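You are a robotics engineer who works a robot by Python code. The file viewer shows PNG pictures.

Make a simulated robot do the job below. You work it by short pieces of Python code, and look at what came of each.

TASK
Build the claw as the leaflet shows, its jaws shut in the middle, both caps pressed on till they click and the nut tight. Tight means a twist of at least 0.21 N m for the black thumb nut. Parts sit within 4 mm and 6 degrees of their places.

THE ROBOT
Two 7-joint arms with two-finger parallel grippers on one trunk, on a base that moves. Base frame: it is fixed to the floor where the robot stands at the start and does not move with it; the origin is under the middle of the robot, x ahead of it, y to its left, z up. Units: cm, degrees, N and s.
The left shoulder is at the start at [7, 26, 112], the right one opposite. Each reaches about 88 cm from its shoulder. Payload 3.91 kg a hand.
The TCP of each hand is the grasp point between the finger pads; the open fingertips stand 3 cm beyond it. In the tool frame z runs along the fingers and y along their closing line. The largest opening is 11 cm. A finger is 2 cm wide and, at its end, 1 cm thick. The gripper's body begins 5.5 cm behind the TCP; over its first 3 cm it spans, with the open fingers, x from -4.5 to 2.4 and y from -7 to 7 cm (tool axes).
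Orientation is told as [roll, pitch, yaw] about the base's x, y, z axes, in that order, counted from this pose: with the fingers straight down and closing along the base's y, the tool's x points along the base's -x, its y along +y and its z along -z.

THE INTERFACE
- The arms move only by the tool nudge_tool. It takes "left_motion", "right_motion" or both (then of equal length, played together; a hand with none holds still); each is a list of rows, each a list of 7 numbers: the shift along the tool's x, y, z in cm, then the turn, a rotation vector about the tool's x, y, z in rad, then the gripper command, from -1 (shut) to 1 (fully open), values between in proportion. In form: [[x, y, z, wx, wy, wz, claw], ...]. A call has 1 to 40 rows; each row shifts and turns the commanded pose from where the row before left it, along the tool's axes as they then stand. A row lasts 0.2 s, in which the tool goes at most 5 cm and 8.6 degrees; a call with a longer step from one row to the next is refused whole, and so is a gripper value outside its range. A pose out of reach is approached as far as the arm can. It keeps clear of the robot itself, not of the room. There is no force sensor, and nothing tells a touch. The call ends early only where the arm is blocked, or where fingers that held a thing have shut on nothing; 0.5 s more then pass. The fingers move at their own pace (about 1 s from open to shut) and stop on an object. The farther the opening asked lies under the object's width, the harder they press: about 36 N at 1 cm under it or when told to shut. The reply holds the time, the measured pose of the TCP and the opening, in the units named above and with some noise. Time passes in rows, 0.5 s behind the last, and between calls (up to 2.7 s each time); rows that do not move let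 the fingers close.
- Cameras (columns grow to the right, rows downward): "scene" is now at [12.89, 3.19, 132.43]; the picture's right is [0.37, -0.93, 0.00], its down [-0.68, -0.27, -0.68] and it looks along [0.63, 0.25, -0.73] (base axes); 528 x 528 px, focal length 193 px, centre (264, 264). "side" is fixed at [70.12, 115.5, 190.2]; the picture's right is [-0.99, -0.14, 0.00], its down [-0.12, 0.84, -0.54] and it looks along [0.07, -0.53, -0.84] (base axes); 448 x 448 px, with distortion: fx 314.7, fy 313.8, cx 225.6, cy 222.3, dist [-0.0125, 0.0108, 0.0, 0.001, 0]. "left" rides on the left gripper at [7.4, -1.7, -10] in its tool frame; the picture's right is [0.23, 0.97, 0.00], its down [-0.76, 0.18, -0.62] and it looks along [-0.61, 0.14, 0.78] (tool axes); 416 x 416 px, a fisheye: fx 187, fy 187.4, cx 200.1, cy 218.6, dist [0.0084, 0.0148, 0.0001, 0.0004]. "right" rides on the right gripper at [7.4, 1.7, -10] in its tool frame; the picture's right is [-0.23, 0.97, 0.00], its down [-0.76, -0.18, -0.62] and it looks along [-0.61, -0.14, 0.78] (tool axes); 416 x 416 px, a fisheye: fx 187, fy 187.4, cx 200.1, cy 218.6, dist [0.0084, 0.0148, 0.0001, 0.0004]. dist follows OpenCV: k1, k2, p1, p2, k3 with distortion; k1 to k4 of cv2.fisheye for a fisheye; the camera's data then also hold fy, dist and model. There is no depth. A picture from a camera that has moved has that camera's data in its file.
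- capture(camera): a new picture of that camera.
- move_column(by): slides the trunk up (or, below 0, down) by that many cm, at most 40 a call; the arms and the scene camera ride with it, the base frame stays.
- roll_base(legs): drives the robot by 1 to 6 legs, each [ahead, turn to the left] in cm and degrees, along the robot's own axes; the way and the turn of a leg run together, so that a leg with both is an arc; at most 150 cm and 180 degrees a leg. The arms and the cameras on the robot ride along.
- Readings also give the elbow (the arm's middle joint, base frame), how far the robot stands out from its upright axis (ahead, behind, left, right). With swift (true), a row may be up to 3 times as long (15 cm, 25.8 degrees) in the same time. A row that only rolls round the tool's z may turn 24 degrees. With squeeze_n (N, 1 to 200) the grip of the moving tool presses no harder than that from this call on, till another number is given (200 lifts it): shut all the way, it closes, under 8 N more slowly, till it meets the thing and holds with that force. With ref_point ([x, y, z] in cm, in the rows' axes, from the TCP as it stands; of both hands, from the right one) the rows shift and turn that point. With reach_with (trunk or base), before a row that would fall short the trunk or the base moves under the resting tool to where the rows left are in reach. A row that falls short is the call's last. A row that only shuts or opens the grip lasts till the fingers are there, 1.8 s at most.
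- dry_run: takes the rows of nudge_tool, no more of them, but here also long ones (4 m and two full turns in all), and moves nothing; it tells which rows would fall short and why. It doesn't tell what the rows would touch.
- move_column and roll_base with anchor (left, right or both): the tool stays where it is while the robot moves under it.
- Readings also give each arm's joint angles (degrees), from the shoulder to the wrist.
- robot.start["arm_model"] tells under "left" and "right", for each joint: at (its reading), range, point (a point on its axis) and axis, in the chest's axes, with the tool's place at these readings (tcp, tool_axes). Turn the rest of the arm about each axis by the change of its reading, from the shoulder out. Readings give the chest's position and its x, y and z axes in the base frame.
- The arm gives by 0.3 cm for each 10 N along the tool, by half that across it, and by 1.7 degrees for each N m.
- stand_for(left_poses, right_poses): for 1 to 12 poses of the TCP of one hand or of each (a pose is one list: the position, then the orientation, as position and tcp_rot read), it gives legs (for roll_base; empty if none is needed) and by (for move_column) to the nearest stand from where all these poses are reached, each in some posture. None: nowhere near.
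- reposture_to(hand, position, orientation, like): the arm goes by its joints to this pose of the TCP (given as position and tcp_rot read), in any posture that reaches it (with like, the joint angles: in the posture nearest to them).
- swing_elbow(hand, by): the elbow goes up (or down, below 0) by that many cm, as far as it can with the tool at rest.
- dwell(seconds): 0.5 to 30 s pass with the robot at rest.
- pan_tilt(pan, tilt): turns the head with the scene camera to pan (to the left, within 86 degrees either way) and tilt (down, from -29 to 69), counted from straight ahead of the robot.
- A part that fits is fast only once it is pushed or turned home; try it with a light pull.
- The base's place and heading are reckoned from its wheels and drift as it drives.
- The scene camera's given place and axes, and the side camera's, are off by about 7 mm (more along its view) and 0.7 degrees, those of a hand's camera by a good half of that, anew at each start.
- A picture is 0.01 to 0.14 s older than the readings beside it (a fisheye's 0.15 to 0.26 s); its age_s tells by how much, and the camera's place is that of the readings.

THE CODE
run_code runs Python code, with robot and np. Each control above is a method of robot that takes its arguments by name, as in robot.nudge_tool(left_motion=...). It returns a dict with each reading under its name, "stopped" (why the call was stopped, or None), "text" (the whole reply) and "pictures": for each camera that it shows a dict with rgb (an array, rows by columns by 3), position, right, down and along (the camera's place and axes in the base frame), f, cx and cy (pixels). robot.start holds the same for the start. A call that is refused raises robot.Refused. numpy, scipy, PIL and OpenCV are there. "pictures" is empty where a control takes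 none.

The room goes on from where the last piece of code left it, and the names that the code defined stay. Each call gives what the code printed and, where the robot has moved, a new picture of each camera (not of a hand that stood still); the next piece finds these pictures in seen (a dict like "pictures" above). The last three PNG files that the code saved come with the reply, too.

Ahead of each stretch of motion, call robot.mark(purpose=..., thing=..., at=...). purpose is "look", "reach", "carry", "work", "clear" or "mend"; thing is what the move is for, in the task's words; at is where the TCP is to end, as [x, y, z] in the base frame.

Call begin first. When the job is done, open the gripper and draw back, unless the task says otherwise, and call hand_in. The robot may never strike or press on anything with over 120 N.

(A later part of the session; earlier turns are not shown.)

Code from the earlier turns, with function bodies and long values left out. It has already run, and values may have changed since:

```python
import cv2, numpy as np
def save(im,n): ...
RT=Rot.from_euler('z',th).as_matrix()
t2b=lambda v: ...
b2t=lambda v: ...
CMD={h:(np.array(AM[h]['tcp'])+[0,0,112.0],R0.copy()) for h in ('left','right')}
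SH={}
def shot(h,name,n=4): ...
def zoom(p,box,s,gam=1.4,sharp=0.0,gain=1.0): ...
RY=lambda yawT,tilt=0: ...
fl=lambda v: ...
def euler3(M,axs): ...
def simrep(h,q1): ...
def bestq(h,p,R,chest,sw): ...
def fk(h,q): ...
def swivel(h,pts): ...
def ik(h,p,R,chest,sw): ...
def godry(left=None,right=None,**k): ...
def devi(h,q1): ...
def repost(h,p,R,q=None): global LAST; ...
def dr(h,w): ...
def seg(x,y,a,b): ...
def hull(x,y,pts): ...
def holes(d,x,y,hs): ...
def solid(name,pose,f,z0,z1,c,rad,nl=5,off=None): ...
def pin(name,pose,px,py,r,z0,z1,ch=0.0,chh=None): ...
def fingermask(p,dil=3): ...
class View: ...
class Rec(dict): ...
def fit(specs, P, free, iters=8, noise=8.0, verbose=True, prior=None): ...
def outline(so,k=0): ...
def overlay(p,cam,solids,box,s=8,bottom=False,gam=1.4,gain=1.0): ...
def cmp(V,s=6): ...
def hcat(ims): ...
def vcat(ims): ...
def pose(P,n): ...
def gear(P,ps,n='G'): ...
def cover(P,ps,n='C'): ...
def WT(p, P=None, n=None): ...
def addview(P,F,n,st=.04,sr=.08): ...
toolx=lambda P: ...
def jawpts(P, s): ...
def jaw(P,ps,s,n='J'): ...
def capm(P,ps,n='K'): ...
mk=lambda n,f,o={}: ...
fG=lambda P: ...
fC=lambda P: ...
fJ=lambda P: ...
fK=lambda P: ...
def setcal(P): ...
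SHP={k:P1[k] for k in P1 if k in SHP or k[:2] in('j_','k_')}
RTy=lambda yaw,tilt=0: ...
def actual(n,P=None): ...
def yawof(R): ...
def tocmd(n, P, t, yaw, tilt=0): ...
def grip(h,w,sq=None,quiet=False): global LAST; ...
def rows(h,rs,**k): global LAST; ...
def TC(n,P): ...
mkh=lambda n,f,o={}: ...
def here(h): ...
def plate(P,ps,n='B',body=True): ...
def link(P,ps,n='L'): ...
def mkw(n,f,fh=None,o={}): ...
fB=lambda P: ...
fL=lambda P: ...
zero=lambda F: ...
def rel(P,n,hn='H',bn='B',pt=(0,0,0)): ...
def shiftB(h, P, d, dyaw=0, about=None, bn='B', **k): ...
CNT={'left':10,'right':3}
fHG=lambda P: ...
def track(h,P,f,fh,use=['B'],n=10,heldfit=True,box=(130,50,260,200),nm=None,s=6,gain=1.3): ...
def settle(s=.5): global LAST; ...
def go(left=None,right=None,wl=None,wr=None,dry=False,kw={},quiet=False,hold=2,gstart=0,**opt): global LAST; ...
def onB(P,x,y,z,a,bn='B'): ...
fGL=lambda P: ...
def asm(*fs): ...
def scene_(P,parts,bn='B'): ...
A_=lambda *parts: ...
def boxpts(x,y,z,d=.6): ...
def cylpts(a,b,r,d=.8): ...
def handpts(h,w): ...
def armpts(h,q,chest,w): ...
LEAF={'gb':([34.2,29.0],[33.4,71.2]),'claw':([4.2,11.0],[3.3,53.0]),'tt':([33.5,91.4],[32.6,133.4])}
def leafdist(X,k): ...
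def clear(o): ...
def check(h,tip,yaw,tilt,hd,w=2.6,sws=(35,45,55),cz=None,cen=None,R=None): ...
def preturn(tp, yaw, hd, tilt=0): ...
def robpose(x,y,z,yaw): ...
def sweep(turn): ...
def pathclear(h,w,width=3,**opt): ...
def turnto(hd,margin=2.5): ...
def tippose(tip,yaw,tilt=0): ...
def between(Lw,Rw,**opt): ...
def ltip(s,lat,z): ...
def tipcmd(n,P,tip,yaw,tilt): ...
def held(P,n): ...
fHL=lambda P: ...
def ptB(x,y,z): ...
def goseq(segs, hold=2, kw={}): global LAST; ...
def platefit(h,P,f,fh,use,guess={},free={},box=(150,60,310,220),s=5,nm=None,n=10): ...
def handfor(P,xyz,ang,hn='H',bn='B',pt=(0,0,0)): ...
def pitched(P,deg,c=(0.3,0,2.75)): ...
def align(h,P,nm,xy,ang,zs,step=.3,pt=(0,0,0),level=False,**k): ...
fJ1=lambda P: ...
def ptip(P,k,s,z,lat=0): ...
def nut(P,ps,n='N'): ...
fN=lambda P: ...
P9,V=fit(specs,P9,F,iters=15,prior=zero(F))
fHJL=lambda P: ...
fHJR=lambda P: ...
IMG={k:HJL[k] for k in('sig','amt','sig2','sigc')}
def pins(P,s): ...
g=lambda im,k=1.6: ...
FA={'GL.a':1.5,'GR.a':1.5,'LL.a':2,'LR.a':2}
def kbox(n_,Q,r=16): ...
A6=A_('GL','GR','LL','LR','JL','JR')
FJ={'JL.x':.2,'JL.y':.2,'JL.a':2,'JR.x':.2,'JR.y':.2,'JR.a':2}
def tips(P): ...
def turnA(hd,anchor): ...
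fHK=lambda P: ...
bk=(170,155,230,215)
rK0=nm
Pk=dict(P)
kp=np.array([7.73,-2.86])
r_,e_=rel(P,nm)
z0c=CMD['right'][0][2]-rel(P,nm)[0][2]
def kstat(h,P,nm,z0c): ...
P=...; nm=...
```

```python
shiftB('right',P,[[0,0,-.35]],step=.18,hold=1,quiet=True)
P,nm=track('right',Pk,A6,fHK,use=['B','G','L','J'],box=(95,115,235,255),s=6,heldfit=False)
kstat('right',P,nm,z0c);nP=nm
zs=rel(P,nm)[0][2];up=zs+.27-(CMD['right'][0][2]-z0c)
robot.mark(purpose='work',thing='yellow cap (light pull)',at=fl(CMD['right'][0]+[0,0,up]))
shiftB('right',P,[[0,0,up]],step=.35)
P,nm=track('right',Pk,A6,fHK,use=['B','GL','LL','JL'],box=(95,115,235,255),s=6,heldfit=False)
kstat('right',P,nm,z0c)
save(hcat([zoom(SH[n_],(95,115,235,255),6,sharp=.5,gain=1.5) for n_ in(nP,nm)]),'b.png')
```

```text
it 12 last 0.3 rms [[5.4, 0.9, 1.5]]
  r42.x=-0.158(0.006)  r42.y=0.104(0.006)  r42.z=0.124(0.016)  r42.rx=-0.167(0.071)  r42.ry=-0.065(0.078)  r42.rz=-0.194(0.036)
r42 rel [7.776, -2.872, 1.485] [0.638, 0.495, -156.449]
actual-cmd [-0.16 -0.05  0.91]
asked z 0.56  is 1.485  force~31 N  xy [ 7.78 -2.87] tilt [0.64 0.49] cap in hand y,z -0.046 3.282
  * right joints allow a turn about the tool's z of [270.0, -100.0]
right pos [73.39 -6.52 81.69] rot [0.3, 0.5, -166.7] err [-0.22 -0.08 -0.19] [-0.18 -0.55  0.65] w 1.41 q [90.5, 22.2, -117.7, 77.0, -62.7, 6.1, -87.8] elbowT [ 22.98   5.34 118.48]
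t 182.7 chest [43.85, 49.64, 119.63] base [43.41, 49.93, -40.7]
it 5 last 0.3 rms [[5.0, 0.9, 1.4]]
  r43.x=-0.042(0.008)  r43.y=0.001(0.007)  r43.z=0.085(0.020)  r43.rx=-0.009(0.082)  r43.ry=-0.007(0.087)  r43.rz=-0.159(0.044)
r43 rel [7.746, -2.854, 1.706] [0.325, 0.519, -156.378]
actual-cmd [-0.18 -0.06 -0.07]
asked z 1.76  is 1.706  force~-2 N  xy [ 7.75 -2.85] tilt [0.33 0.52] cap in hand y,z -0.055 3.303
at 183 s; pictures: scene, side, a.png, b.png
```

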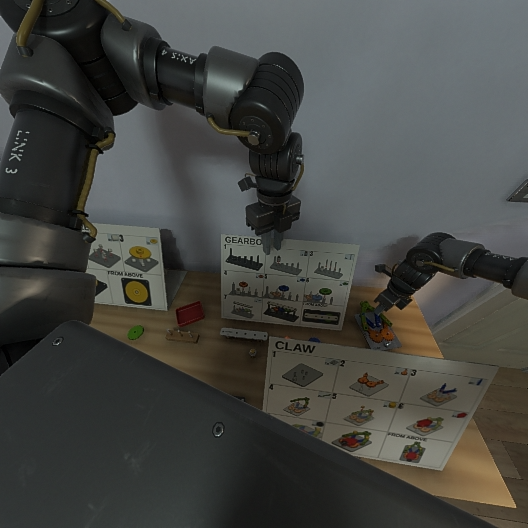

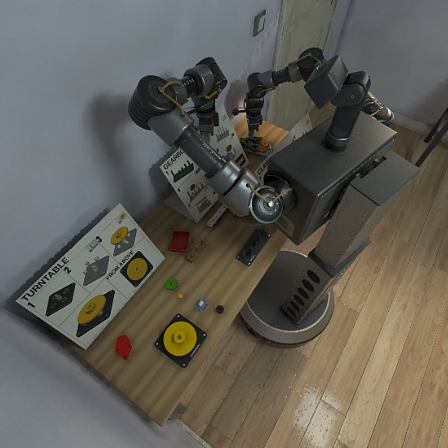

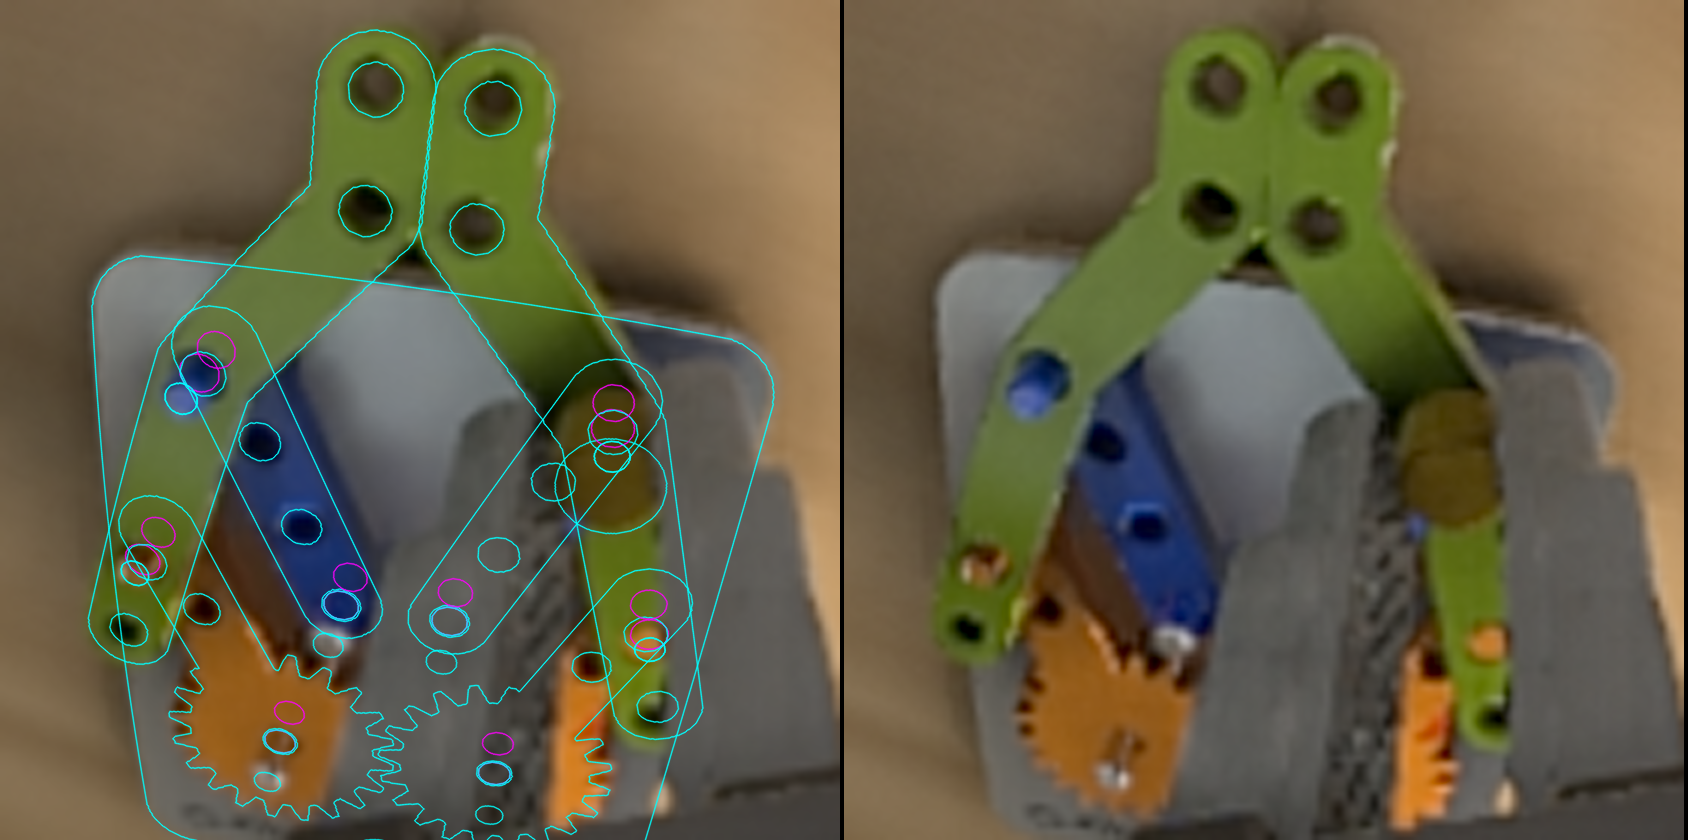

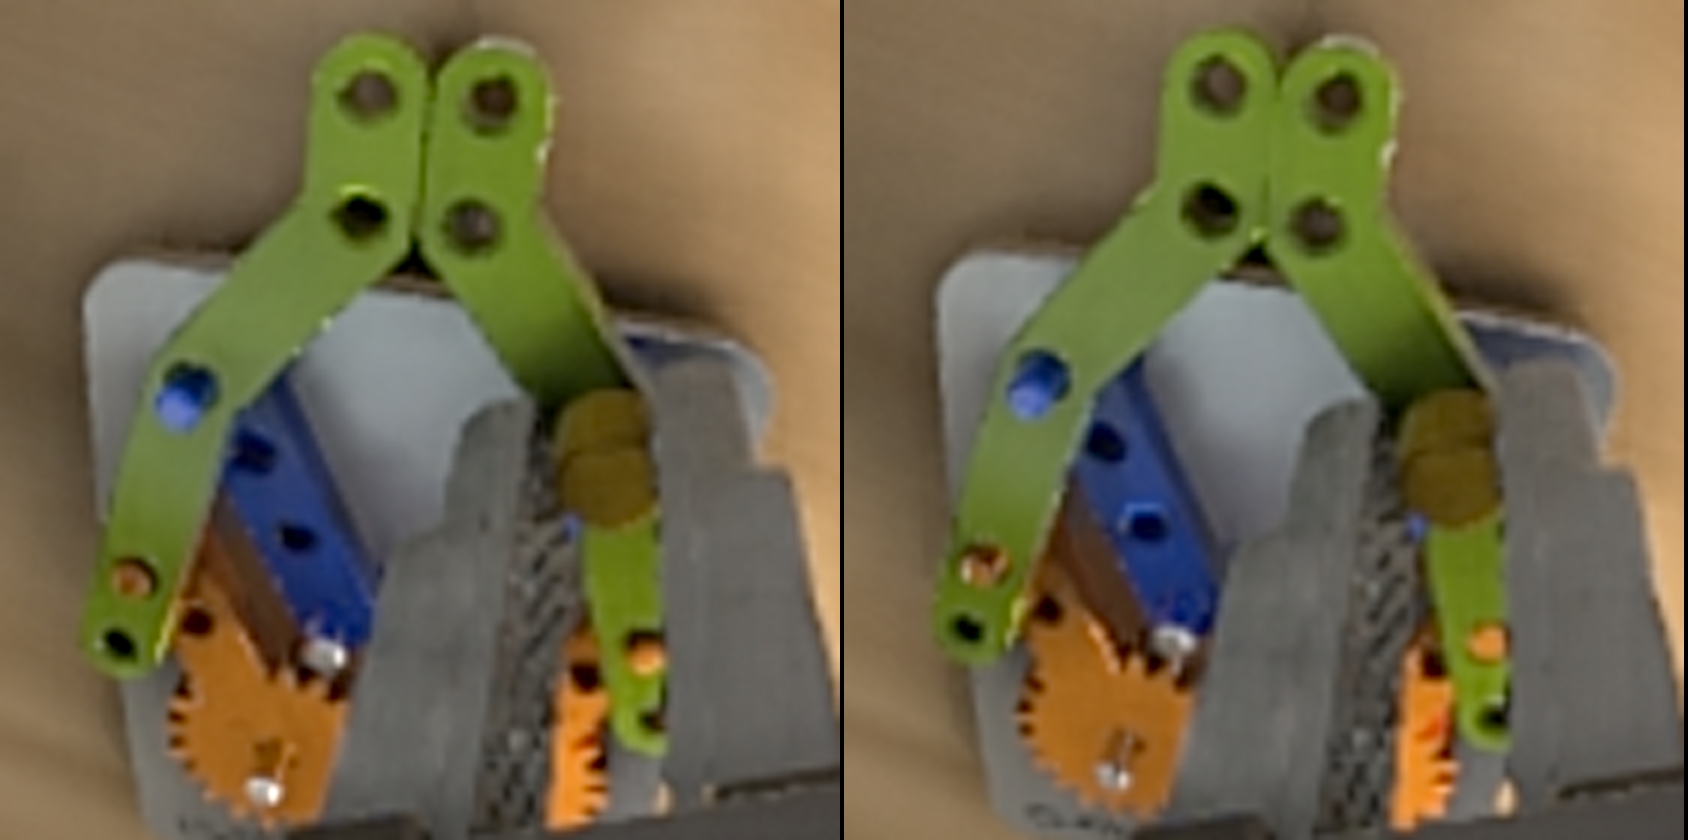

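```python
print({k:round(float(P9[k]),2) for k in P9 if k[:2] in('K.','N.','C.','tz')})
kl=pose(Pk,'B')[0]+pose(Pk,'B')[1]@[7.73,2.92,1.75];print(kl)
for y in(140,160,180,200): print('place',y);check('right',kl,y,0,-14,w=2.2,sws=(45,))
for hd in(50,55):
  for y in(230,250): print('pick',hd,y);check('right',[18.2,100.3,76.35],y,0,hd,w=3,sws=(35,45))
cc=np.array([22.1,125.4,76.3])
for hd in(10,15,20):
  for y in(54,234): print('cover',hd,y);check('left',cc,y,0,hd,w=9.5,sws=(35,45))
cp=pose(Pk,'B')[0]+pose(Pk,'B')[1]@[.17,0,.9]
for hd in(-40,-45):
  for y in(106.3,286.3): print('cover place',hd,y);check('left',cp,y,0,hd,w=9,sws=(45,))
```

```text
{'tz': 76.17, 'K.x': 18.15, 'K.y': 100.3, 'C.x': 22.07, 'C.y': 125.5, 'C.a': -36.08, 'N.x': 3.26, 'N.y': 95.55}
[40.72 21.35 78.61]
place 140
   sw 45 mg 21 [  95   16 -126   85  -55    7    6] fing:5.1g body:1.8g flange:4.6g cam:8.6w j6:4.9g j5:8.9g fore:13.0c elb:11.4c up:12.4c
place 160
   sw 45 mg 21 [  95   16 -126   85  -55    7  -14] fing:4.8g body:1.5g flange:4.6g cam:6.5w j6:4.9g j5:8.9g fore:13.0c elb:11.4c up:12.4c
place 180
   sw 45 mg 21 [  95   16 -126   85  -55    7  -34] fing:5.0g body:2.0g flange:4.7g cam:5.5w j6:4.9g j5:8.9g fore:13.0c elb:11.4c up:12.4c
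place 200
   sw 45 mg 21 [  95   16 -126   85  -55    7  -54] fing:4.8g body:1.6g flange:4.6g cam:5.4w j6:4.9g j5:8.9g fore:13.0c elb:11.4c up:12.4c
pick 50 230
   sw 35 mg -2 [  83  -25 -123   42  -65   18  -18] fing:12.1t body:8.6t flange:13.5t cam:12.0t j6:18.4t j5:23.5t fore:23.9c elb:20.0c up:9.3c
   sw 45 mg -2 [ 74 -25 -89  24 -80 -13 -42] fing:12.1t body:8.6t flange:13.5t cam:12.0t j6:18.4t j5:20.4t fore:21.6t elb:17.9c up:7.9c
pick 50 250
   sw 35 mg -2 [  83  -25 -123   42  -65   18  -38] fing:11.8t body:8.6t flange:13.5t cam:12.1t j6:18.4t j5:23.5t fore:23.9c elb:20.0c up:9.3c
   sw 45 mg -2 [ 74 -25 -89  24 -80 -13 -62] fing:11.8t body:8.6t flange:13.5t cam:12.1t j6:18.4t j5:20.4t fore:21.6t elb:17.9c up:7.9c
pick 55 230
   sw 35 mg 5 [  90  -18 -131   59  -54   20   -2] fing:12.1t body:8.6t flange:13.5t cam:12.0t j6:18.4t j5:23.7t fore:23.7t elb:21.7g up:10.7c
   sw 45 mg 8 [  85  -15 -119   54  -65   12  -12] fing:12.1t body:8.6t flange:13.5t cam:12.0t j6:18.4t j5:22.9t fore:22.4g elb:18.8g up:10.0c
pick 55 250
   sw 35 mg 5 [  90  -18 -131   59  -54   20  -22] fing:11.8t body:8.6t flange:13.5t cam:12.1t j6:18.4t j5:23.7t fore:23.7t elb:21.7g up:10.7c
   sw 45 mg 8 [  85  -15 -119   54  -65   12  -32] fing:11.8t body:8.6t flange:13.5t cam:12.1t j6:18.4t j5:22.9t fore:22.4g elb:18.8g up:10.0c
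cover 10 54
   sw 35 mg 6 [  97   65 -141   70  -48   17  144] fing:5.2t body:5.9w flange:8.2w cam:12.2t j6:7.9w j5:8.1w fore:10.3w elb:14.8w up:19.7w
   sw 45 mg 25 [  86   68 -119   67  -59   11  136] fing:5.2t body:5.9w flange:8.2w cam:12.2t j6:7.4w j5:7.2w fore:9.5w elb:15.1w up:19.5w
cover 10 234
   sw 35 mg 6 [  97   65 -141   70  -48   17  -36] fing:5.2t body:5.9w flange:8.2w cam:1.7w j6:7.9w j5:8.1w fore:10.2w elb:14.8w up:19.7w
   sw 45 mg 25 [  86   68 -119   67  -59   11  -44] fing:5.2t body:5.9w flange:8.2w cam:1.7w j6:7.4w j5:7.2w fore:9.5w elb:15.1w up:19.5w
cover 15 54
   sw 35 mg 11 [  93   57 -136   65  -50   18  143] fing:5.2t body:5.9w flange:8.2w cam:12.2t j6:7.8w j5:8.3w fore:10.5w elb:15.4w up:20.0w
   sw 45 mg 23 [  84   60 -116   61  -61   12  134] fing:5.2t body:5.9w flange:8.2w cam:12.2t j6:7.3w j5:7.3w fore:9.7w elb:15.7w up:19.8w
cover 15 234
   sw 35 mg 11 [  93   57 -136   65  -50   18  -37] fing:5.2t body:5.9w flange:8.2w cam:1.7w j6:7.8w j5:8.3w fore:10.5w elb:15.4w up:20.0w
   sw 45 mg 23 [  84   60 -116   61  -61   12  -46] fing:5.2t body:5.9w flange:8.2w cam:1.7w j6:7.3w j5:7.3w fore:9.7w elb:15.8w up:19.8w
cover 20 54
   sw 35 mg 17 [  90   49 -130   58  -54   20  140] fing:5.2t body:5.9w flange:8.2w cam:12.2t j6:7.6w j5:8.5w fore:10.9w elb:16.4w up:20.7w
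   sw 45 mg 19 [  82   51 -111   54  -65   12  130] fing:5.2t body:5.9w flange:8.2w cam:12.2t j6:7.1w j5:7.4w fore:10.0w elb:17.0w up:20.6w
cover 20 234
   sw 35 mg 17 [  90   49 -130   58  -54   20  -40] fing:5.2t body:5.9w flange:8.2w cam:1.7w j6:7.6w j5:8.5w fore:10.8w elb:16.4w up:20.7w
   sw 45 mg 19 [  82   51 -111   53  -65   12  -50] fing:5.2t body:5.9w flange:8.2w cam:1.7w j6:7.1w j5:7.3w fore:9.9w elb:17.0w up:20.6w
cover place -40 106.3
   sw 45 mg 15 [  89   -8 -120   62  -62   12  -50] fing:9.9g body:8.6g flange:11.3g cam:13.7t j6:10.3c j5:8.6c fore:10.7c elb:11.7g up:10.9c
cover place -40 286.3
   sw 45 mg 15 [  89   -8 -120   62  -62   12  130] fing:9.9g body:8.6g flange:11.3g cam:10.2g j6:10.2c j5:8.5c fore:10.7c elb:11.7g up:10.9c
cover place -45 106.3
   sw 45 mg 22 [  91   -1 -123   72  -59   11  -43] fing:9.9g body:8.6g flange:11.3g cam:13.7t j6:10.1c j5:8.7c fore:11.5c elb:10.1w up:11.6c
cover place -45 286.3
   sw 45 mg 22 [  91   -1 -123   72  -59   11  137] fing:9.9g body:8.6g flange:11.3g cam:10.2g j6:10.0c j5:8.6c fore:11.5c elb:10.1w up:11.6c
at 183 s; pictures: none, as the robot has not moved
```

```python
for hd in(15,20):
  print('cover',hd);check('left',cc,143.9,0,hd,w=7,sws=(35,45,55))
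print('place');check('left',cp,196.3,0,-45,w=6.5,sws=(35,45))
for hd in(58,62): print('pick',hd);check('right',[18.2,100.3,76.35],255,0,hd,w=3,sws=(35,45))
print(LEAF)
print([ (j['range']) for j in robot.start['arm_model']['left']['joints']] if 'joints' in robot.start['arm_model']['left'] else robot.start['arm_model']['left'].keys())
```

```text
cover 15
   sw 35 mg 11 [  93   57 -136   65  -50   18 -127] fing:6.8t body:5.6w flange:8.2w cam:7.5t j6:7.8w j5:8.3w fore:10.5w elb:15.4w up:20.0w
   sw 45 mg 23 [  84   60 -116   61  -61   12 -136] fing:6.8t body:5.6w flange:8.2w cam:7.5t j6:7.3w j5:7.3w fore:9.7w elb:15.8w up:19.8w
   sw 55 mg 14 [  75   60  -95   57  -70    3 -143] fing:6.8t body:5.6w flange:8.2w cam:7.5t j6:6.9w j5:6.3w fore:8.9w elb:16.1w up:19.9w
cover 20
   sw 35 mg 17 [  90   49 -130   58  -54   20 -130] fing:6.8t body:5.6w flange:8.2w cam:7.5t j6:7.6w j5:8.5w fore:10.8w elb:16.4w up:20.7w
   sw 45 mg 19 [  82   51 -111   53  -65   12 -140] fing:6.8t body:5.6w flange:8.2w cam:7.5t j6:7.1w j5:7.3w fore:9.9w elb:17.0w up:20.6w
   sw 55 mg 11 [  75   51  -92   49  -73    2 -148] fing:6.8t body:5.6w flange:8.2w cam:7.5t j6:6.7w j5:6.1w fore:9.0w elb:17.2w up:20.7w
place
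   sw 35 mg 13 [  96   -4 -134   74  -48   17   54] fing:7.8g body:7.7g flange:11.3g cam:6.4g j6:9.9c j5:8.1c fore:11.0c elb:11.0w up:12.3c
   sw 45 mg 22 [  91   -1 -123   72  -59   11   47] fing:7.8g body:7.7g flange:11.3g cam:6.4g j6:10.0c j5:8.7c fore:11.5c elb:10.1w up:11.6c
pick 58
   sw 35 mg 9 [  92  -14 -132   65  -51   19  -23] fing:11.8t body:8.6t flange:13.5t cam:12.1t j6:18.4t j5:23.6t fore:23.3t elb:20.8w up:11.1c
   sw 45 mg 12 [  87  -11 -121   61  -61   12  -31] fing:11.8t body:8.6t flange:13.5t cam:12.1t j6:18.4t j5:22.9t fore:21.8t elb:18.8g up:10.4c
pick 62
   sw 35 mg 13 [  94   -9 -134   72  -48   16  -18] fing:11.8t body:8.6t flange:13.5t cam:12.1t j6:18.4t j5:23.5t fore:22.9t elb:19.6w up:11.3c
   sw 45 mg 17 [  89   -6 -123   69  -58   10  -25] fing:11.8t body:8.6t flange:13.5t cam:12.1t j6:18.4t j5:22.9t fore:21.0t elb:17.9t up:10.9c
{'gb': ([34.2, 29.1], [33.4, 71.35]), 'claw': ([4.2, 11.0], [3.3, 53.0]), 'tt': ([33.5, 91.4], [32.6, 133.4])}
dict_keys(['at', 'range', 'point', 'axis', 'slides', 'tcp', 'tool_axes'])
at 183 s; pictures: none, as the robot has not moved
```

```python
p0,R_=CMD['right'];p1=p0-[0,0,.28]
robot.mark(purpose='clear',thing='yellow cap',at=fl(p1+[0,0,7]))
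goseq([dict(right=[(p1,R_)],n=2),dict(right=[(p1,R_)],n=3,wr=2.6),dict(right=[(p1+[0,0,2.5],R_),(p1+RT@[-2,-1,7],RY(213,0))],step=2.5,rnd=1)])
A7=A_('GL','GR','LL','LR','JL','JR','KR')
P,nm=platefit('right',{**Pk,'KR.x':0,'KR.y':0,'KR.z':0,'LR.a':-24.8},A7,None,['B','G','L','J','K'],free={**FA,**FJ,'KR.z':.3,'JR.z':.2},box=(100,70,240,220),s=6)
Pk=dict(P);print(tips(P))
```

```text
* right joints allow a turn about the tool's z of [250.0, -100.0]
right pos [71.2  -6.47 88.47] rot [0.2, 0.4, -173.5] err [-0.18 -0.03 -0.13] [-0.15 -0.42  0.2 ] w 2.64 q [97.0, 27.6, -113.8, 87.1, -69.5, 6.8, -77.7] elbowT [ 21.39   2.61 122.77]
t 185.5 chest [43.85, 49.64, 119.64] base [43.41, 49.93, -40.7]
it 5 last 0.3 rms [[4.8, 0.7, 1.3]]
  B.x=34.167(0.019)  B.y=16.420(0.017)  B.a=16.508(0.126)  B.z=76.857(0.021)  GL.a=24.694(0.276)  GR.a=-24.509(0.161)  LL.a=24.838(0.305)  LR.a=-25.233(0.190)  JL.x=4.306(0.014)  JL.y=3.913(0.013)  JL.a=-17.182(0.144)  JR.x=4.366(0.016)  JR.y=-4.040(0.011)  JR.a=17.402(0.122)  KR.z=-0.017(0.044)  JR.z=0.146(0.040)  r44.x=0.000(0.001)  r44.y=0.000(0.001)  r44.z=0.000(0.001)  r44.rx=0.051(0.062)  r44.ry=0.020(0.084)  r44.rz=0.027(0.094)
[[[ 7.72  2.86]
  [10.34  0.72]
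  [11.92  0.74]]

 [[ 7.78 -2.97]
  [10.39 -0.82]
  [11.96 -0.84]]]
at 186 s; pictures: scene, right, side, a.png
```

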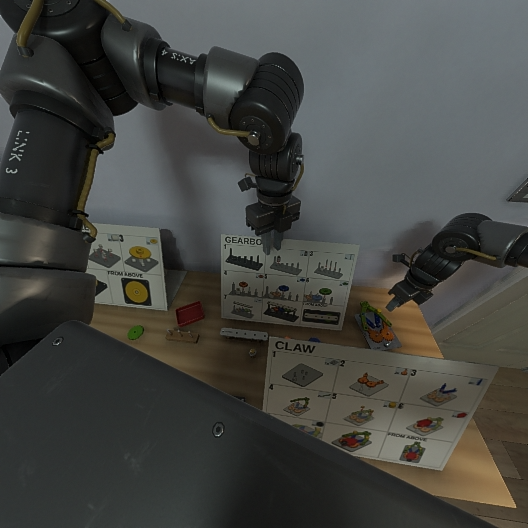

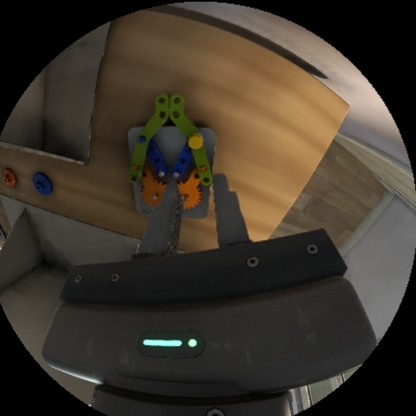

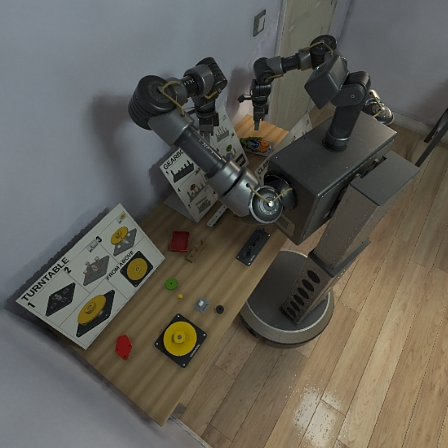

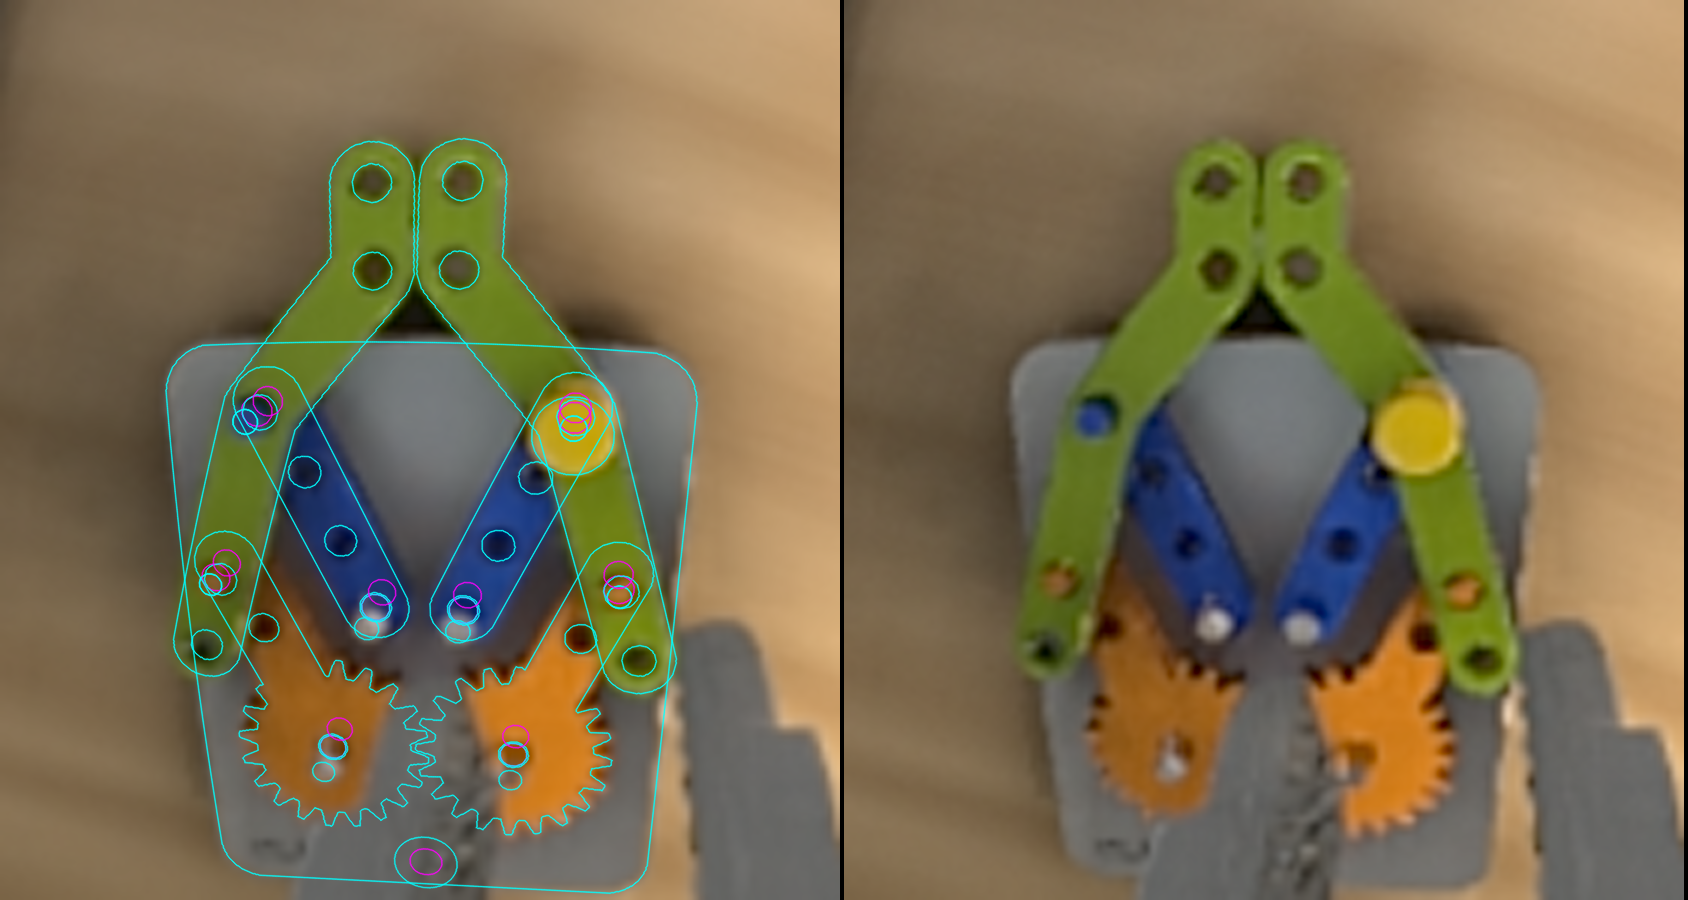

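```python
Rw=[(t2b([37,15,106]),RY(200,0)),(t2b([35,20,110]),RY(193,0)),preturn([24,89.5,110],255,59)]
Lw=[preturn([19,96.2,110],143.9,15)]
print(pathclear('right',Rw),pathclear('left',Lw,7),between(Lw,Rw))
robot.mark(purpose='reach',thing='second yellow cap',at=fl(t2b([18.15,100.3,79.4])))
godry(Lw,Rw,wl=7.2,wr=3.0)
turnto(59)
print(here('left'),here('right'))
CNT['right']+=1;nm='r%d'%CNT['right'];shot('right',nm,10)
Q={**IMG,**SHP,'K.x':18.15,'K.y':100.3,'tz':76.12};F={'K.x':1.5,'K.y':1.5,'tz':.03};addview(Q,F,nm,.001,.1)
Q,_=fit([mk(nm,fK)],Q,F,iters=25)
save(hcat([overlay(SH[nm],WT(nm,Q),fK(Q),kbox(nm,Q,30),12),zoom(SH[nm],kbox(nm,Q,30),12,sharp=.5)]),'b.png')
```

```text
fing:11.1g body:9.2g flange:12.1g cam:5.9w j6:10.8w j5:10.2w fing:7.3g body:11.1w flange:13.2w cam:7.1w j6:11.4w j5:10.8w 31.088302649551714
  * left joints allow a turn about the tool's z of [100.0, -230.0]
  * right joints allow a turn about the tool's z of [190.0, -160.0]
left pos [ 95.45  50.91 109.74] rot [0.3, 0.5, 87.8] err [-0.36  0.02 -0.26] [-0.49  0.32 -0.43] w 7.2 q [141.2, 52.7, -122.6, 133.0, -77.1, 28.2, -66.5] elbowT [ 26.86  99.72 138.69]
right pos [ 74.16  10.68 109.82] rot [0.3, 0.4, 155.9] err [-0.49  0.03 -0.18] [-0.44 -0.24  0.57] w 3.02 q [126.2, 12.8, -111.2, 105.3, -68.7, 30.3, -14.9] elbowT [ 19.95  12.57 141.04]
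t 189.3 chest [43.74, 49.58, 119.95] base [43.41, 49.93, -40.7]
left fing:10.4g body:12.8w flange:15.5w cam:11.7w j6:15.2w j5:16.7w fore:18.7w elb:17.5w up:22.1w
right fing:8.2g body:10.9w flange:12.4w cam:5.8w j6:11.3w j5:13.7w fore:11.3w elb:7.7w up:11.7w
left pos [ 57.03  99.71 109.8 ] rot [0.3, 0.5, 162.0] err [ 0.06 -0.37 -0.22] [-0.44 -0.38 -0.25] w 7.2 q [141.2, 52.7, -122.4, 132.9, -77.2, 28.2, -66.4] elbowT [-44.56 100.54 138.42]
right pos [ 89.58  68.2  109.88] rot [0.3, 0.3, -130.2] err [-0.26 -0.46 -0.14] [ 0.03 -0.42  0.45] w 3.02 q [126.2, 12.8, -111.1, 105.4, -68.7, 30.2, -14.8] elbowT [ 37.39  69.94 141.37]
t 193.0 chest [43.9, 49.66, 119.97] base [43.85, 49.53, 33.4]
[[0.8354, 0.5497, -0.0003], [-0.5497, 0.8354, 0.0005], [0.0006, -0.0003, 1.0]] 33.34524186472735 T [ -9.23  52.62 119.97] 60.045241864727345
(array([-20.21, 103.54, 110.02]), np.float64(-171.0504126000891)) (array([ 23.27,  90.24, 110.02]), np.float64(-103.9504126000891))
it 2 last 0.3 rms [[7.4, 0.4, 1.4]]
  K.x=18.239(0.062)  K.y=100.214(0.059)  tz=76.121(0.030)  r45.x=0.000(0.001)  r45.y=0.000(0.001)  r45.z=-0.000(0.001)  r45.rx=0.035(0.089)  r45.ry=0.002(0.096)  r45.rz=0.001(0.100)
at 193 s; pictures: scene, right, left, side, b.png
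```

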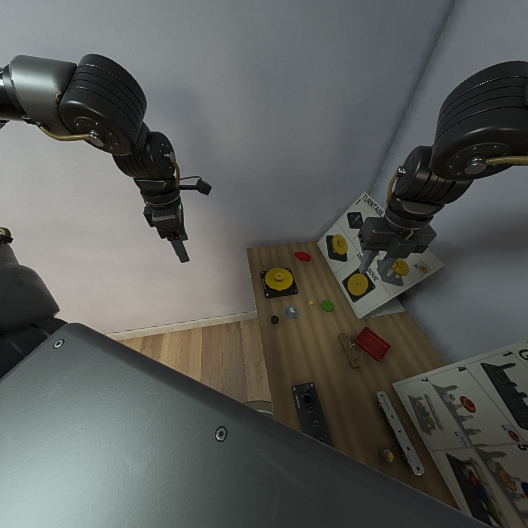

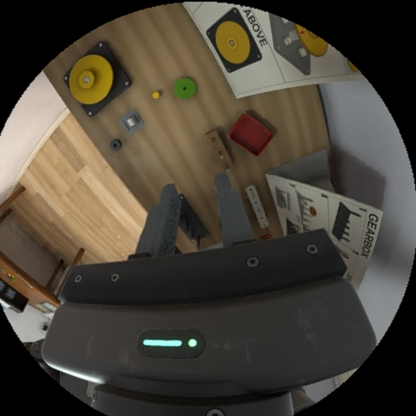

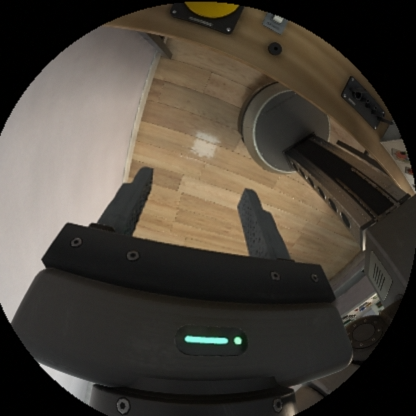

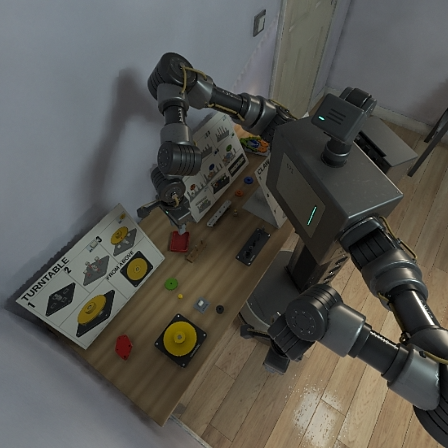

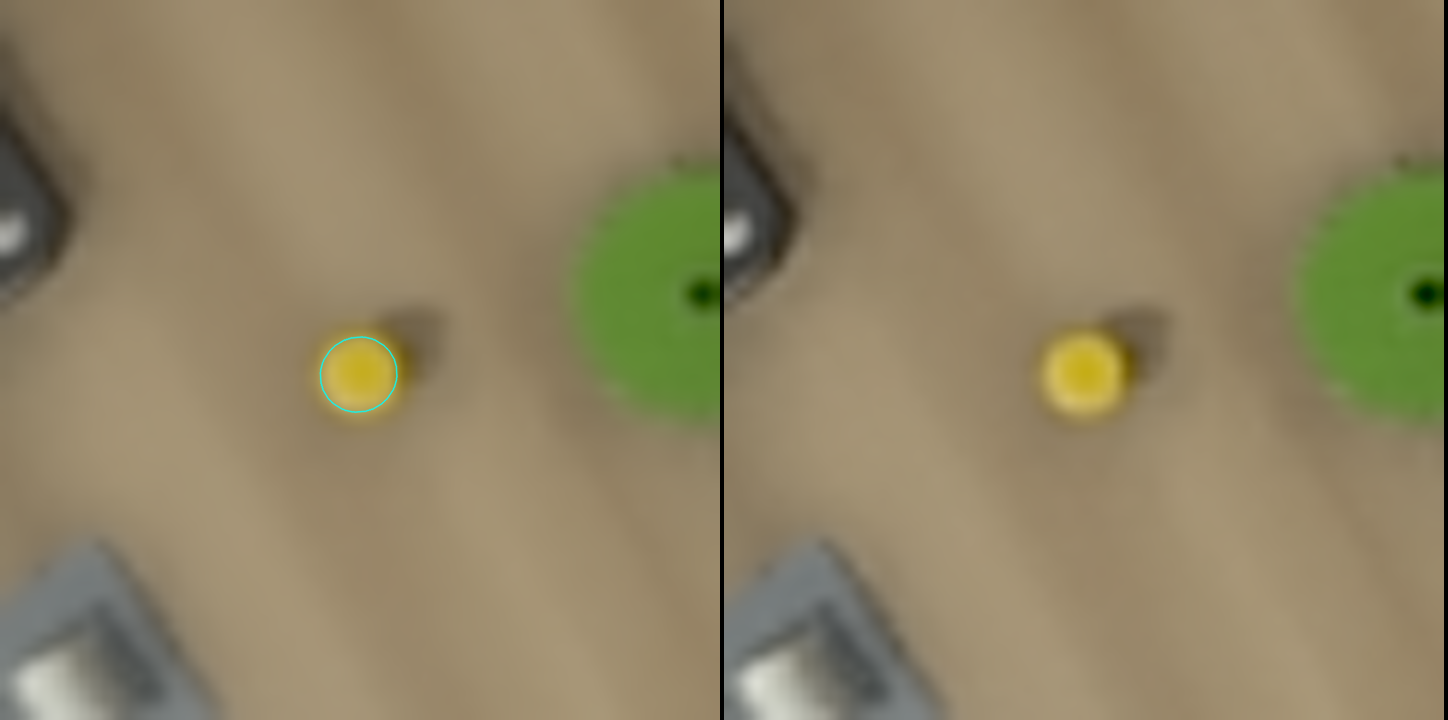

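```python
n1=nm;t_=np.array([Q['K.x'],Q['K.y'],76.15+3.25])
Rw=[(t2b(t_+[0,0,10]),RY(255,0)),tocmd(nm,Q,t_+[0,0,2.5],255.5)]
print(pathclear('right',Rw))
godry(right=Rw)
CNT['right']+=1;nm='r%d'%CNT['right'];shot('right',nm,10)
F={'K.x':.8,'K.y':.8,'tz':.2};addview(Q,F,nm,.01,.1);addview(Q,F,n1,.1,.15)
Q,_=fit([mk(nm,fK),mk(n1,fK)],Q,F,iters=25)
save(hcat([overlay(SH[nm],WT(nm,Q),fK(Q),kbox(nm,Q,30),12),zoom(SH[nm],kbox(nm,Q,30),12,sharp=.5)]),'b.png')
print(actual(nm,Q))
```

```text
fing:12.5t body:11.3t flange:16.2t cam:14.8t j6:18.9t j5:22.0t
  * right joints allow a turn about the tool's z of [210.0, -160.0]
right pos [89.76 79.81 81.81] rot [0.2, 0.3, -131.2] err [-0.29 -0.52 -0.19] [ 0.09 -0.35  0.45] w 3.02 q [93.1, -8.5, -126.2, 70.0, -55.9, 14.2, -23.4] elbowT [ 28.3   82.09 120.2 ]
t 195.3 chest [43.77, 49.71, 120.0] base [43.85, 49.53, 33.4]
it 4 last 0.2 rms [[4.5, 0.5, 1.8], [7.3, 0.4, 1.2]]
  K.x=18.181(0.024)  K.y=100.240(0.037)  tz=76.027(0.084)  r46.x=0.001(0.010)  r46.y=0.000(0.010)  r46.z=0.000(0.010)  r46.rx=0.002(0.099)  r46.ry=-0.000(0.100)  r46.rz=0.000(0.100)  r45.x=-0.058(0.059)  r45.y=0.042(0.067)  r45.z=0.003(0.098)  r45.rx=0.001(0.112)  r45.ry=-0.004(0.102)  r45.rz=0.002(0.144)
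(array([ 18.2 , 100.27,  81.8 ]), array([[ 0.25,  0.97,  0.01],
       [ 0.97, -0.25,  0.  ],
       [ 0.01,  0.  , -1.  ]]))
at 195 s; pictures: scene, right, side, b.png
```

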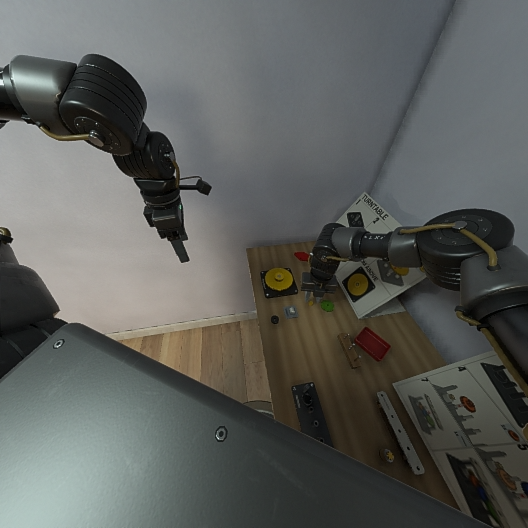

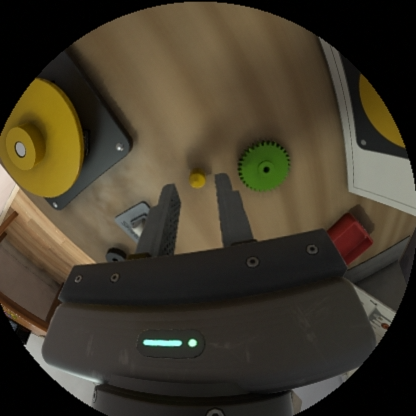

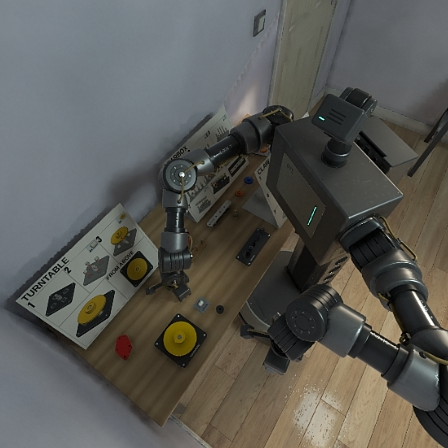

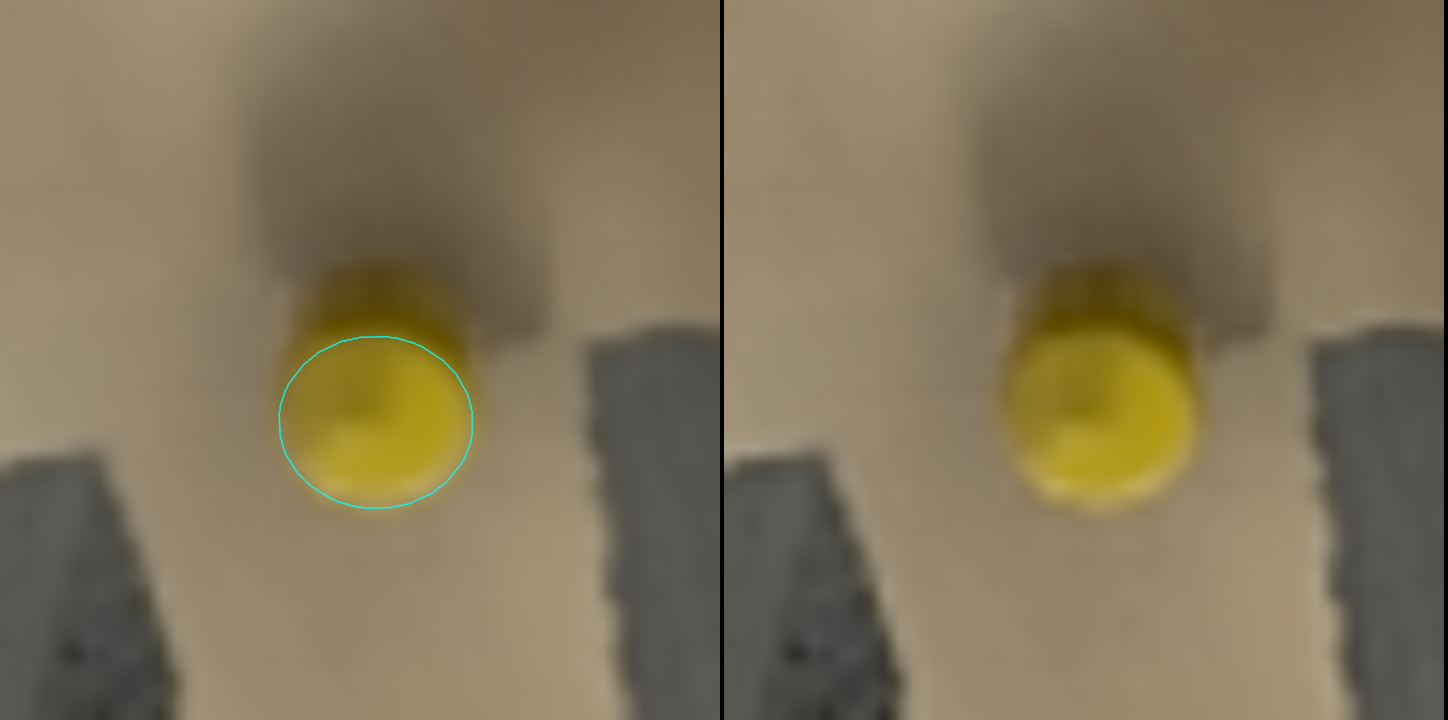

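```python
t_=np.array([Q['K.x']+.01,Q['K.y']+.02,76.07+3.25])
godry(right=[tocmd(nm,Q,t_,255.5)],step=1.2,wr=2.4)
CNT['right']+=1;n2='r%d'%CNT['right'];shot('right',n2,10)
Q['tz']=76.07;F={'K.x':.8,'K.y':.8,'tz':.05};addview(Q,F,nm,.05,.1);addview(Q,F,n2,.05,.1)
Q,_=fit([mk(nm,fK),mk(n2,fK)],Q,F,iters=25)
ta,Ra=actual(n2,Q);hk=Ra.T@(np.array([Q['K.x'],Q['K.y'],Q['tz']])-ta);print('cap in tool',hk)
assert abs(hk[0])<.25 and abs(hk[1])<.25 and 3.08<hk[2]<3.45
rows('right',[[0,0,0,0,0,0,-1]]*2)
CNT['right']+=1;nm='r%d'%CNT['right'];shot('right',nm,10)
HK={**Q,'H.x':hk[0],'H.y':0,'H.z':hk[2],'H.a':0,'H.rx':0,'H.ry':0};addview(HK,{},nm,.1,.1)
HK,_=fit([mkh(nm,fHK)],HK,{'H.x':.3,'H.y':.3,'H.z':.05},iters=20)
save(hcat([overlay(SH[n2],WT(n2,Q),fK(Q),bk,7),overlay(SH[nm],TC(nm,HK),fHK(HK),bk,7),zoom(SH[nm],bk,7,sharp=.5),zoom(SH[rK0],bk,7,sharp=.5)]),'b.png')
```

```text
* right joints allow a turn about the tool's z of [220.0, -160.0]
right pos [89.97 79.91 79.34] rot [0.3, 0.3, -131.1] err [-0.07 -0.42 -0.18] [ 0.03 -0.42  0.56] w 2.41 q [88.6, -8.5, -124.0, 65.9, -58.2, 11.4, -27.4] elbowT [ 28.21  81.82 117.31]
t 196.5 chest [43.78, 49.72, 119.95] base [43.85, 49.53, 33.4]
it 3 last 0.3 rms [[4.5, 0.5, 1.8], [4.6, 0.6, 1.9]]
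  K.x=18.229(0.025)  K.y=100.246(0.034)  tz=76.037(0.042)  r46.x=0.045(0.026)  r46.y=-0.003(0.031)  r46.z=-0.006(0.045)  r46.rx=0.001(0.099)  r46.ry=-0.016(0.099)  r46.rz=0.000(0.100)  r47.x=-0.042(0.025)  r47.y=-0.003(0.032)  r47.z=0.040(0.044)  r47.rx=-0.008(0.099)  r47.ry=0.004(0.099)  r47.rz=-0.000(0.100)
cap in tool [-0.2  -0.1   3.43]
  * right joints allow a turn about the tool's z of [220.0, -160.0]
right pos [89.99 79.92 79.32] rot [0.3, 0.3, -131.2] err [-0.05 -0.41 -0.2 ] [ 0.03 -0.42  0.46] w 1.45 q [88.6, -8.5, -124.0, 65.8, -58.1, 11.4, -27.4] elbowT [ 27.99  81.64 117.07]
t 197.3 chest [43.78, 49.71, 119.95] base [43.85, 49.53, 33.4]
it 3 last 0.2 rms [[6.3, 0.8, 2.1]]
  H.x=-0.142(0.036)  H.y=0.001(0.040)  H.z=3.436(0.049)
at 197 s; pictures: scene, right, side, b.png
```

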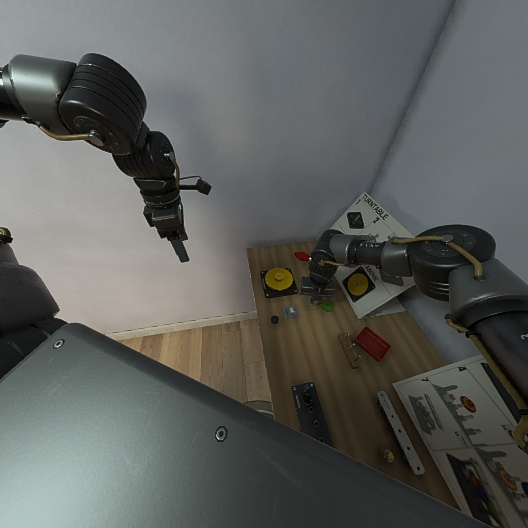

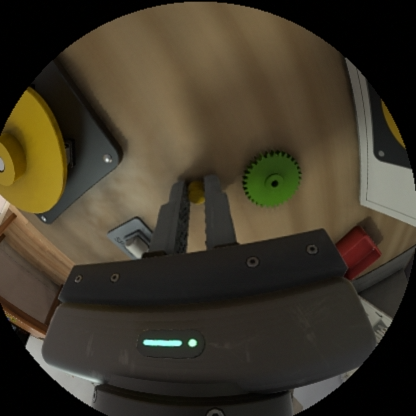

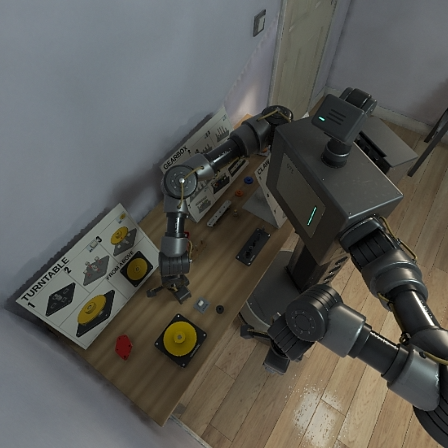

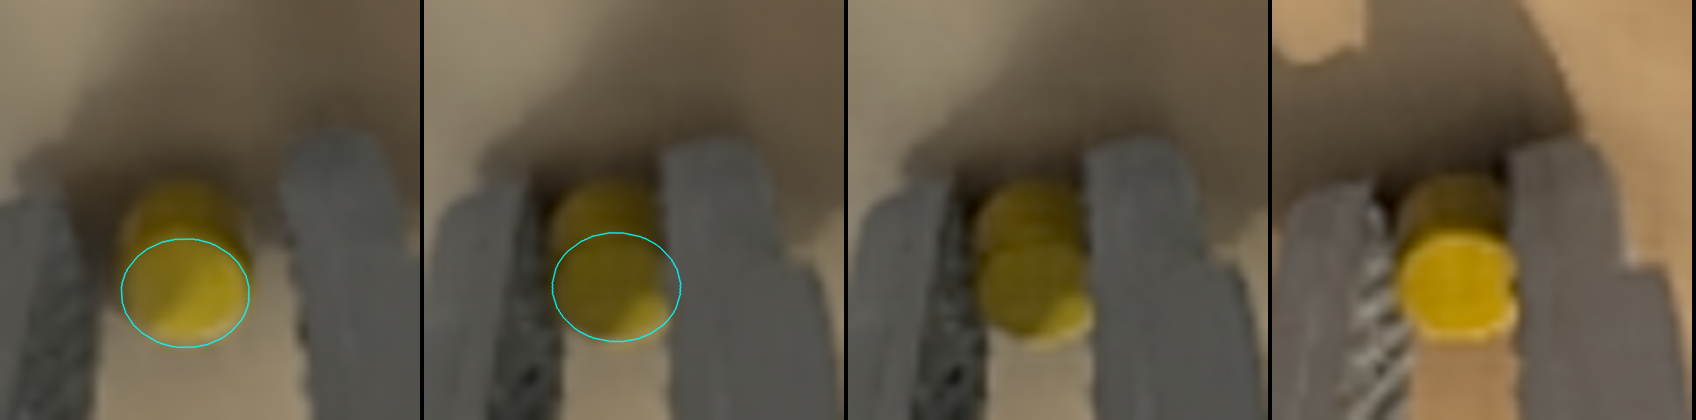

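```python
print([ (n_,np.round(actual(n_)[0],3).tolist()) for n_ in('r25','r34','r35','r46','r47','r48')])
rK1=nm
p0,R_=CMD['right']
Rw=[(p0+[0,0,8],R_),preturn([35,27,110],182,-14)]
print(pathclear('right',Rw,1.5),b2t(Rw[-1][0]))
robot.mark(purpose='carry',thing='second yellow cap',at=fl(Rw[-1][0]))
godry(right=Rw)
robot.mark(purpose='reach',thing='red cover',at=fl(t2b([22.07,125.5,79.3])))
turnto(15)
print(here('left'),here('right'))
CNT['left']+=1;nm='l%d'%CNT['left'];shot('left',nm,10)
CNT['right']+=1;rK2='r%d'%CNT['right'];shot('right',rK2,10)
save(hcat([zoom(SH[n_],bk,7,sharp=.5) for n_ in(rK0,'r36',rK1,rK2)]),'b.png')
```

```text
[('r25', [9.549, 87.849, 79.372]), ('r34', [44.187, 2.567, 79.263]), ('r35', [44.253, 2.471, 79.18]), ('r46', [18.2, 100.272, 81.799]), ('r47', [18.397, 100.407, 79.424]), ('r48', [18.403, 100.424, 79.405])]
fing:12.5t body:8.8t flange:13.7t cam:12.3t j6:17.7t j5:20.8t [ 27.49  88.19 110.  ]
  * right joints allow a turn about the tool's z of [190.0, -160.0]
right pos [ 92.48  64.47 109.86] rot [0.2, 0.6, -130.1] err [-0.21 -0.47 -0.14] [ 0.33 -0.54  0.6 ] w 1.45 q [128.2, 18.6, -115.0, 108.2, -67.6, 29.9, -18.8] elbowT [ 39.4   66.73 141.92]
t 200.2 chest [43.79, 49.67, 120.0] base [43.85, 49.53, 33.4]
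left fing:23.1t body:26.3t flange:29.3w cam:24.9w j6:27.5w j5:29.7w fore:21.2w elb:17.2w up:22.0w
right fing:7.2g body:9.0w flange:10.8w cam:4.3w j6:9.7w j5:12.1w fore:9.6w elb:6.1w up:10.1w
left pos [ 88.54  75.84 109.73] rot [0.2, 0.6, 116.9] err [-0.23 -0.18 -0.08] [-0.63 -0.09 -0.31] w 7.2 q [141.1, 52.6, -122.4, 132.8, -77.2, 28.3, -66.5] elbowT [ -0.23 111.05 138.34]
right pos [ 88.72  25.69 109.94] rot [0.3, 0.6, -175.1] err [-0.43 -0.23  0.15] [-0.25 -0.62  0.64] w 1.45 q [128.2, 18.6, -114.9, 108.2, -67.7, 29.9, -18.9] elbowT [ 35.36  27.77 141.28]
t 202.8 chest [43.79, 49.73, 119.79] base [43.87, 49.28, -11.7]
[[0.9791, -0.2035, -0.0001], [0.2035, 0.9791, -0.0008], [0.0003, 0.0008, 1.0]] -11.741412438966243 T [ -9.36  52.64 119.79] 14.958587561033756
(array([ 19.01,  96.34, 109.81]), np.float64(143.90903612638996)) (array([ 41.86,  51.74, 109.79]), np.float64(-149.0414124389662))
at 203 s; pictures: scene, right, left, side, b.png
```

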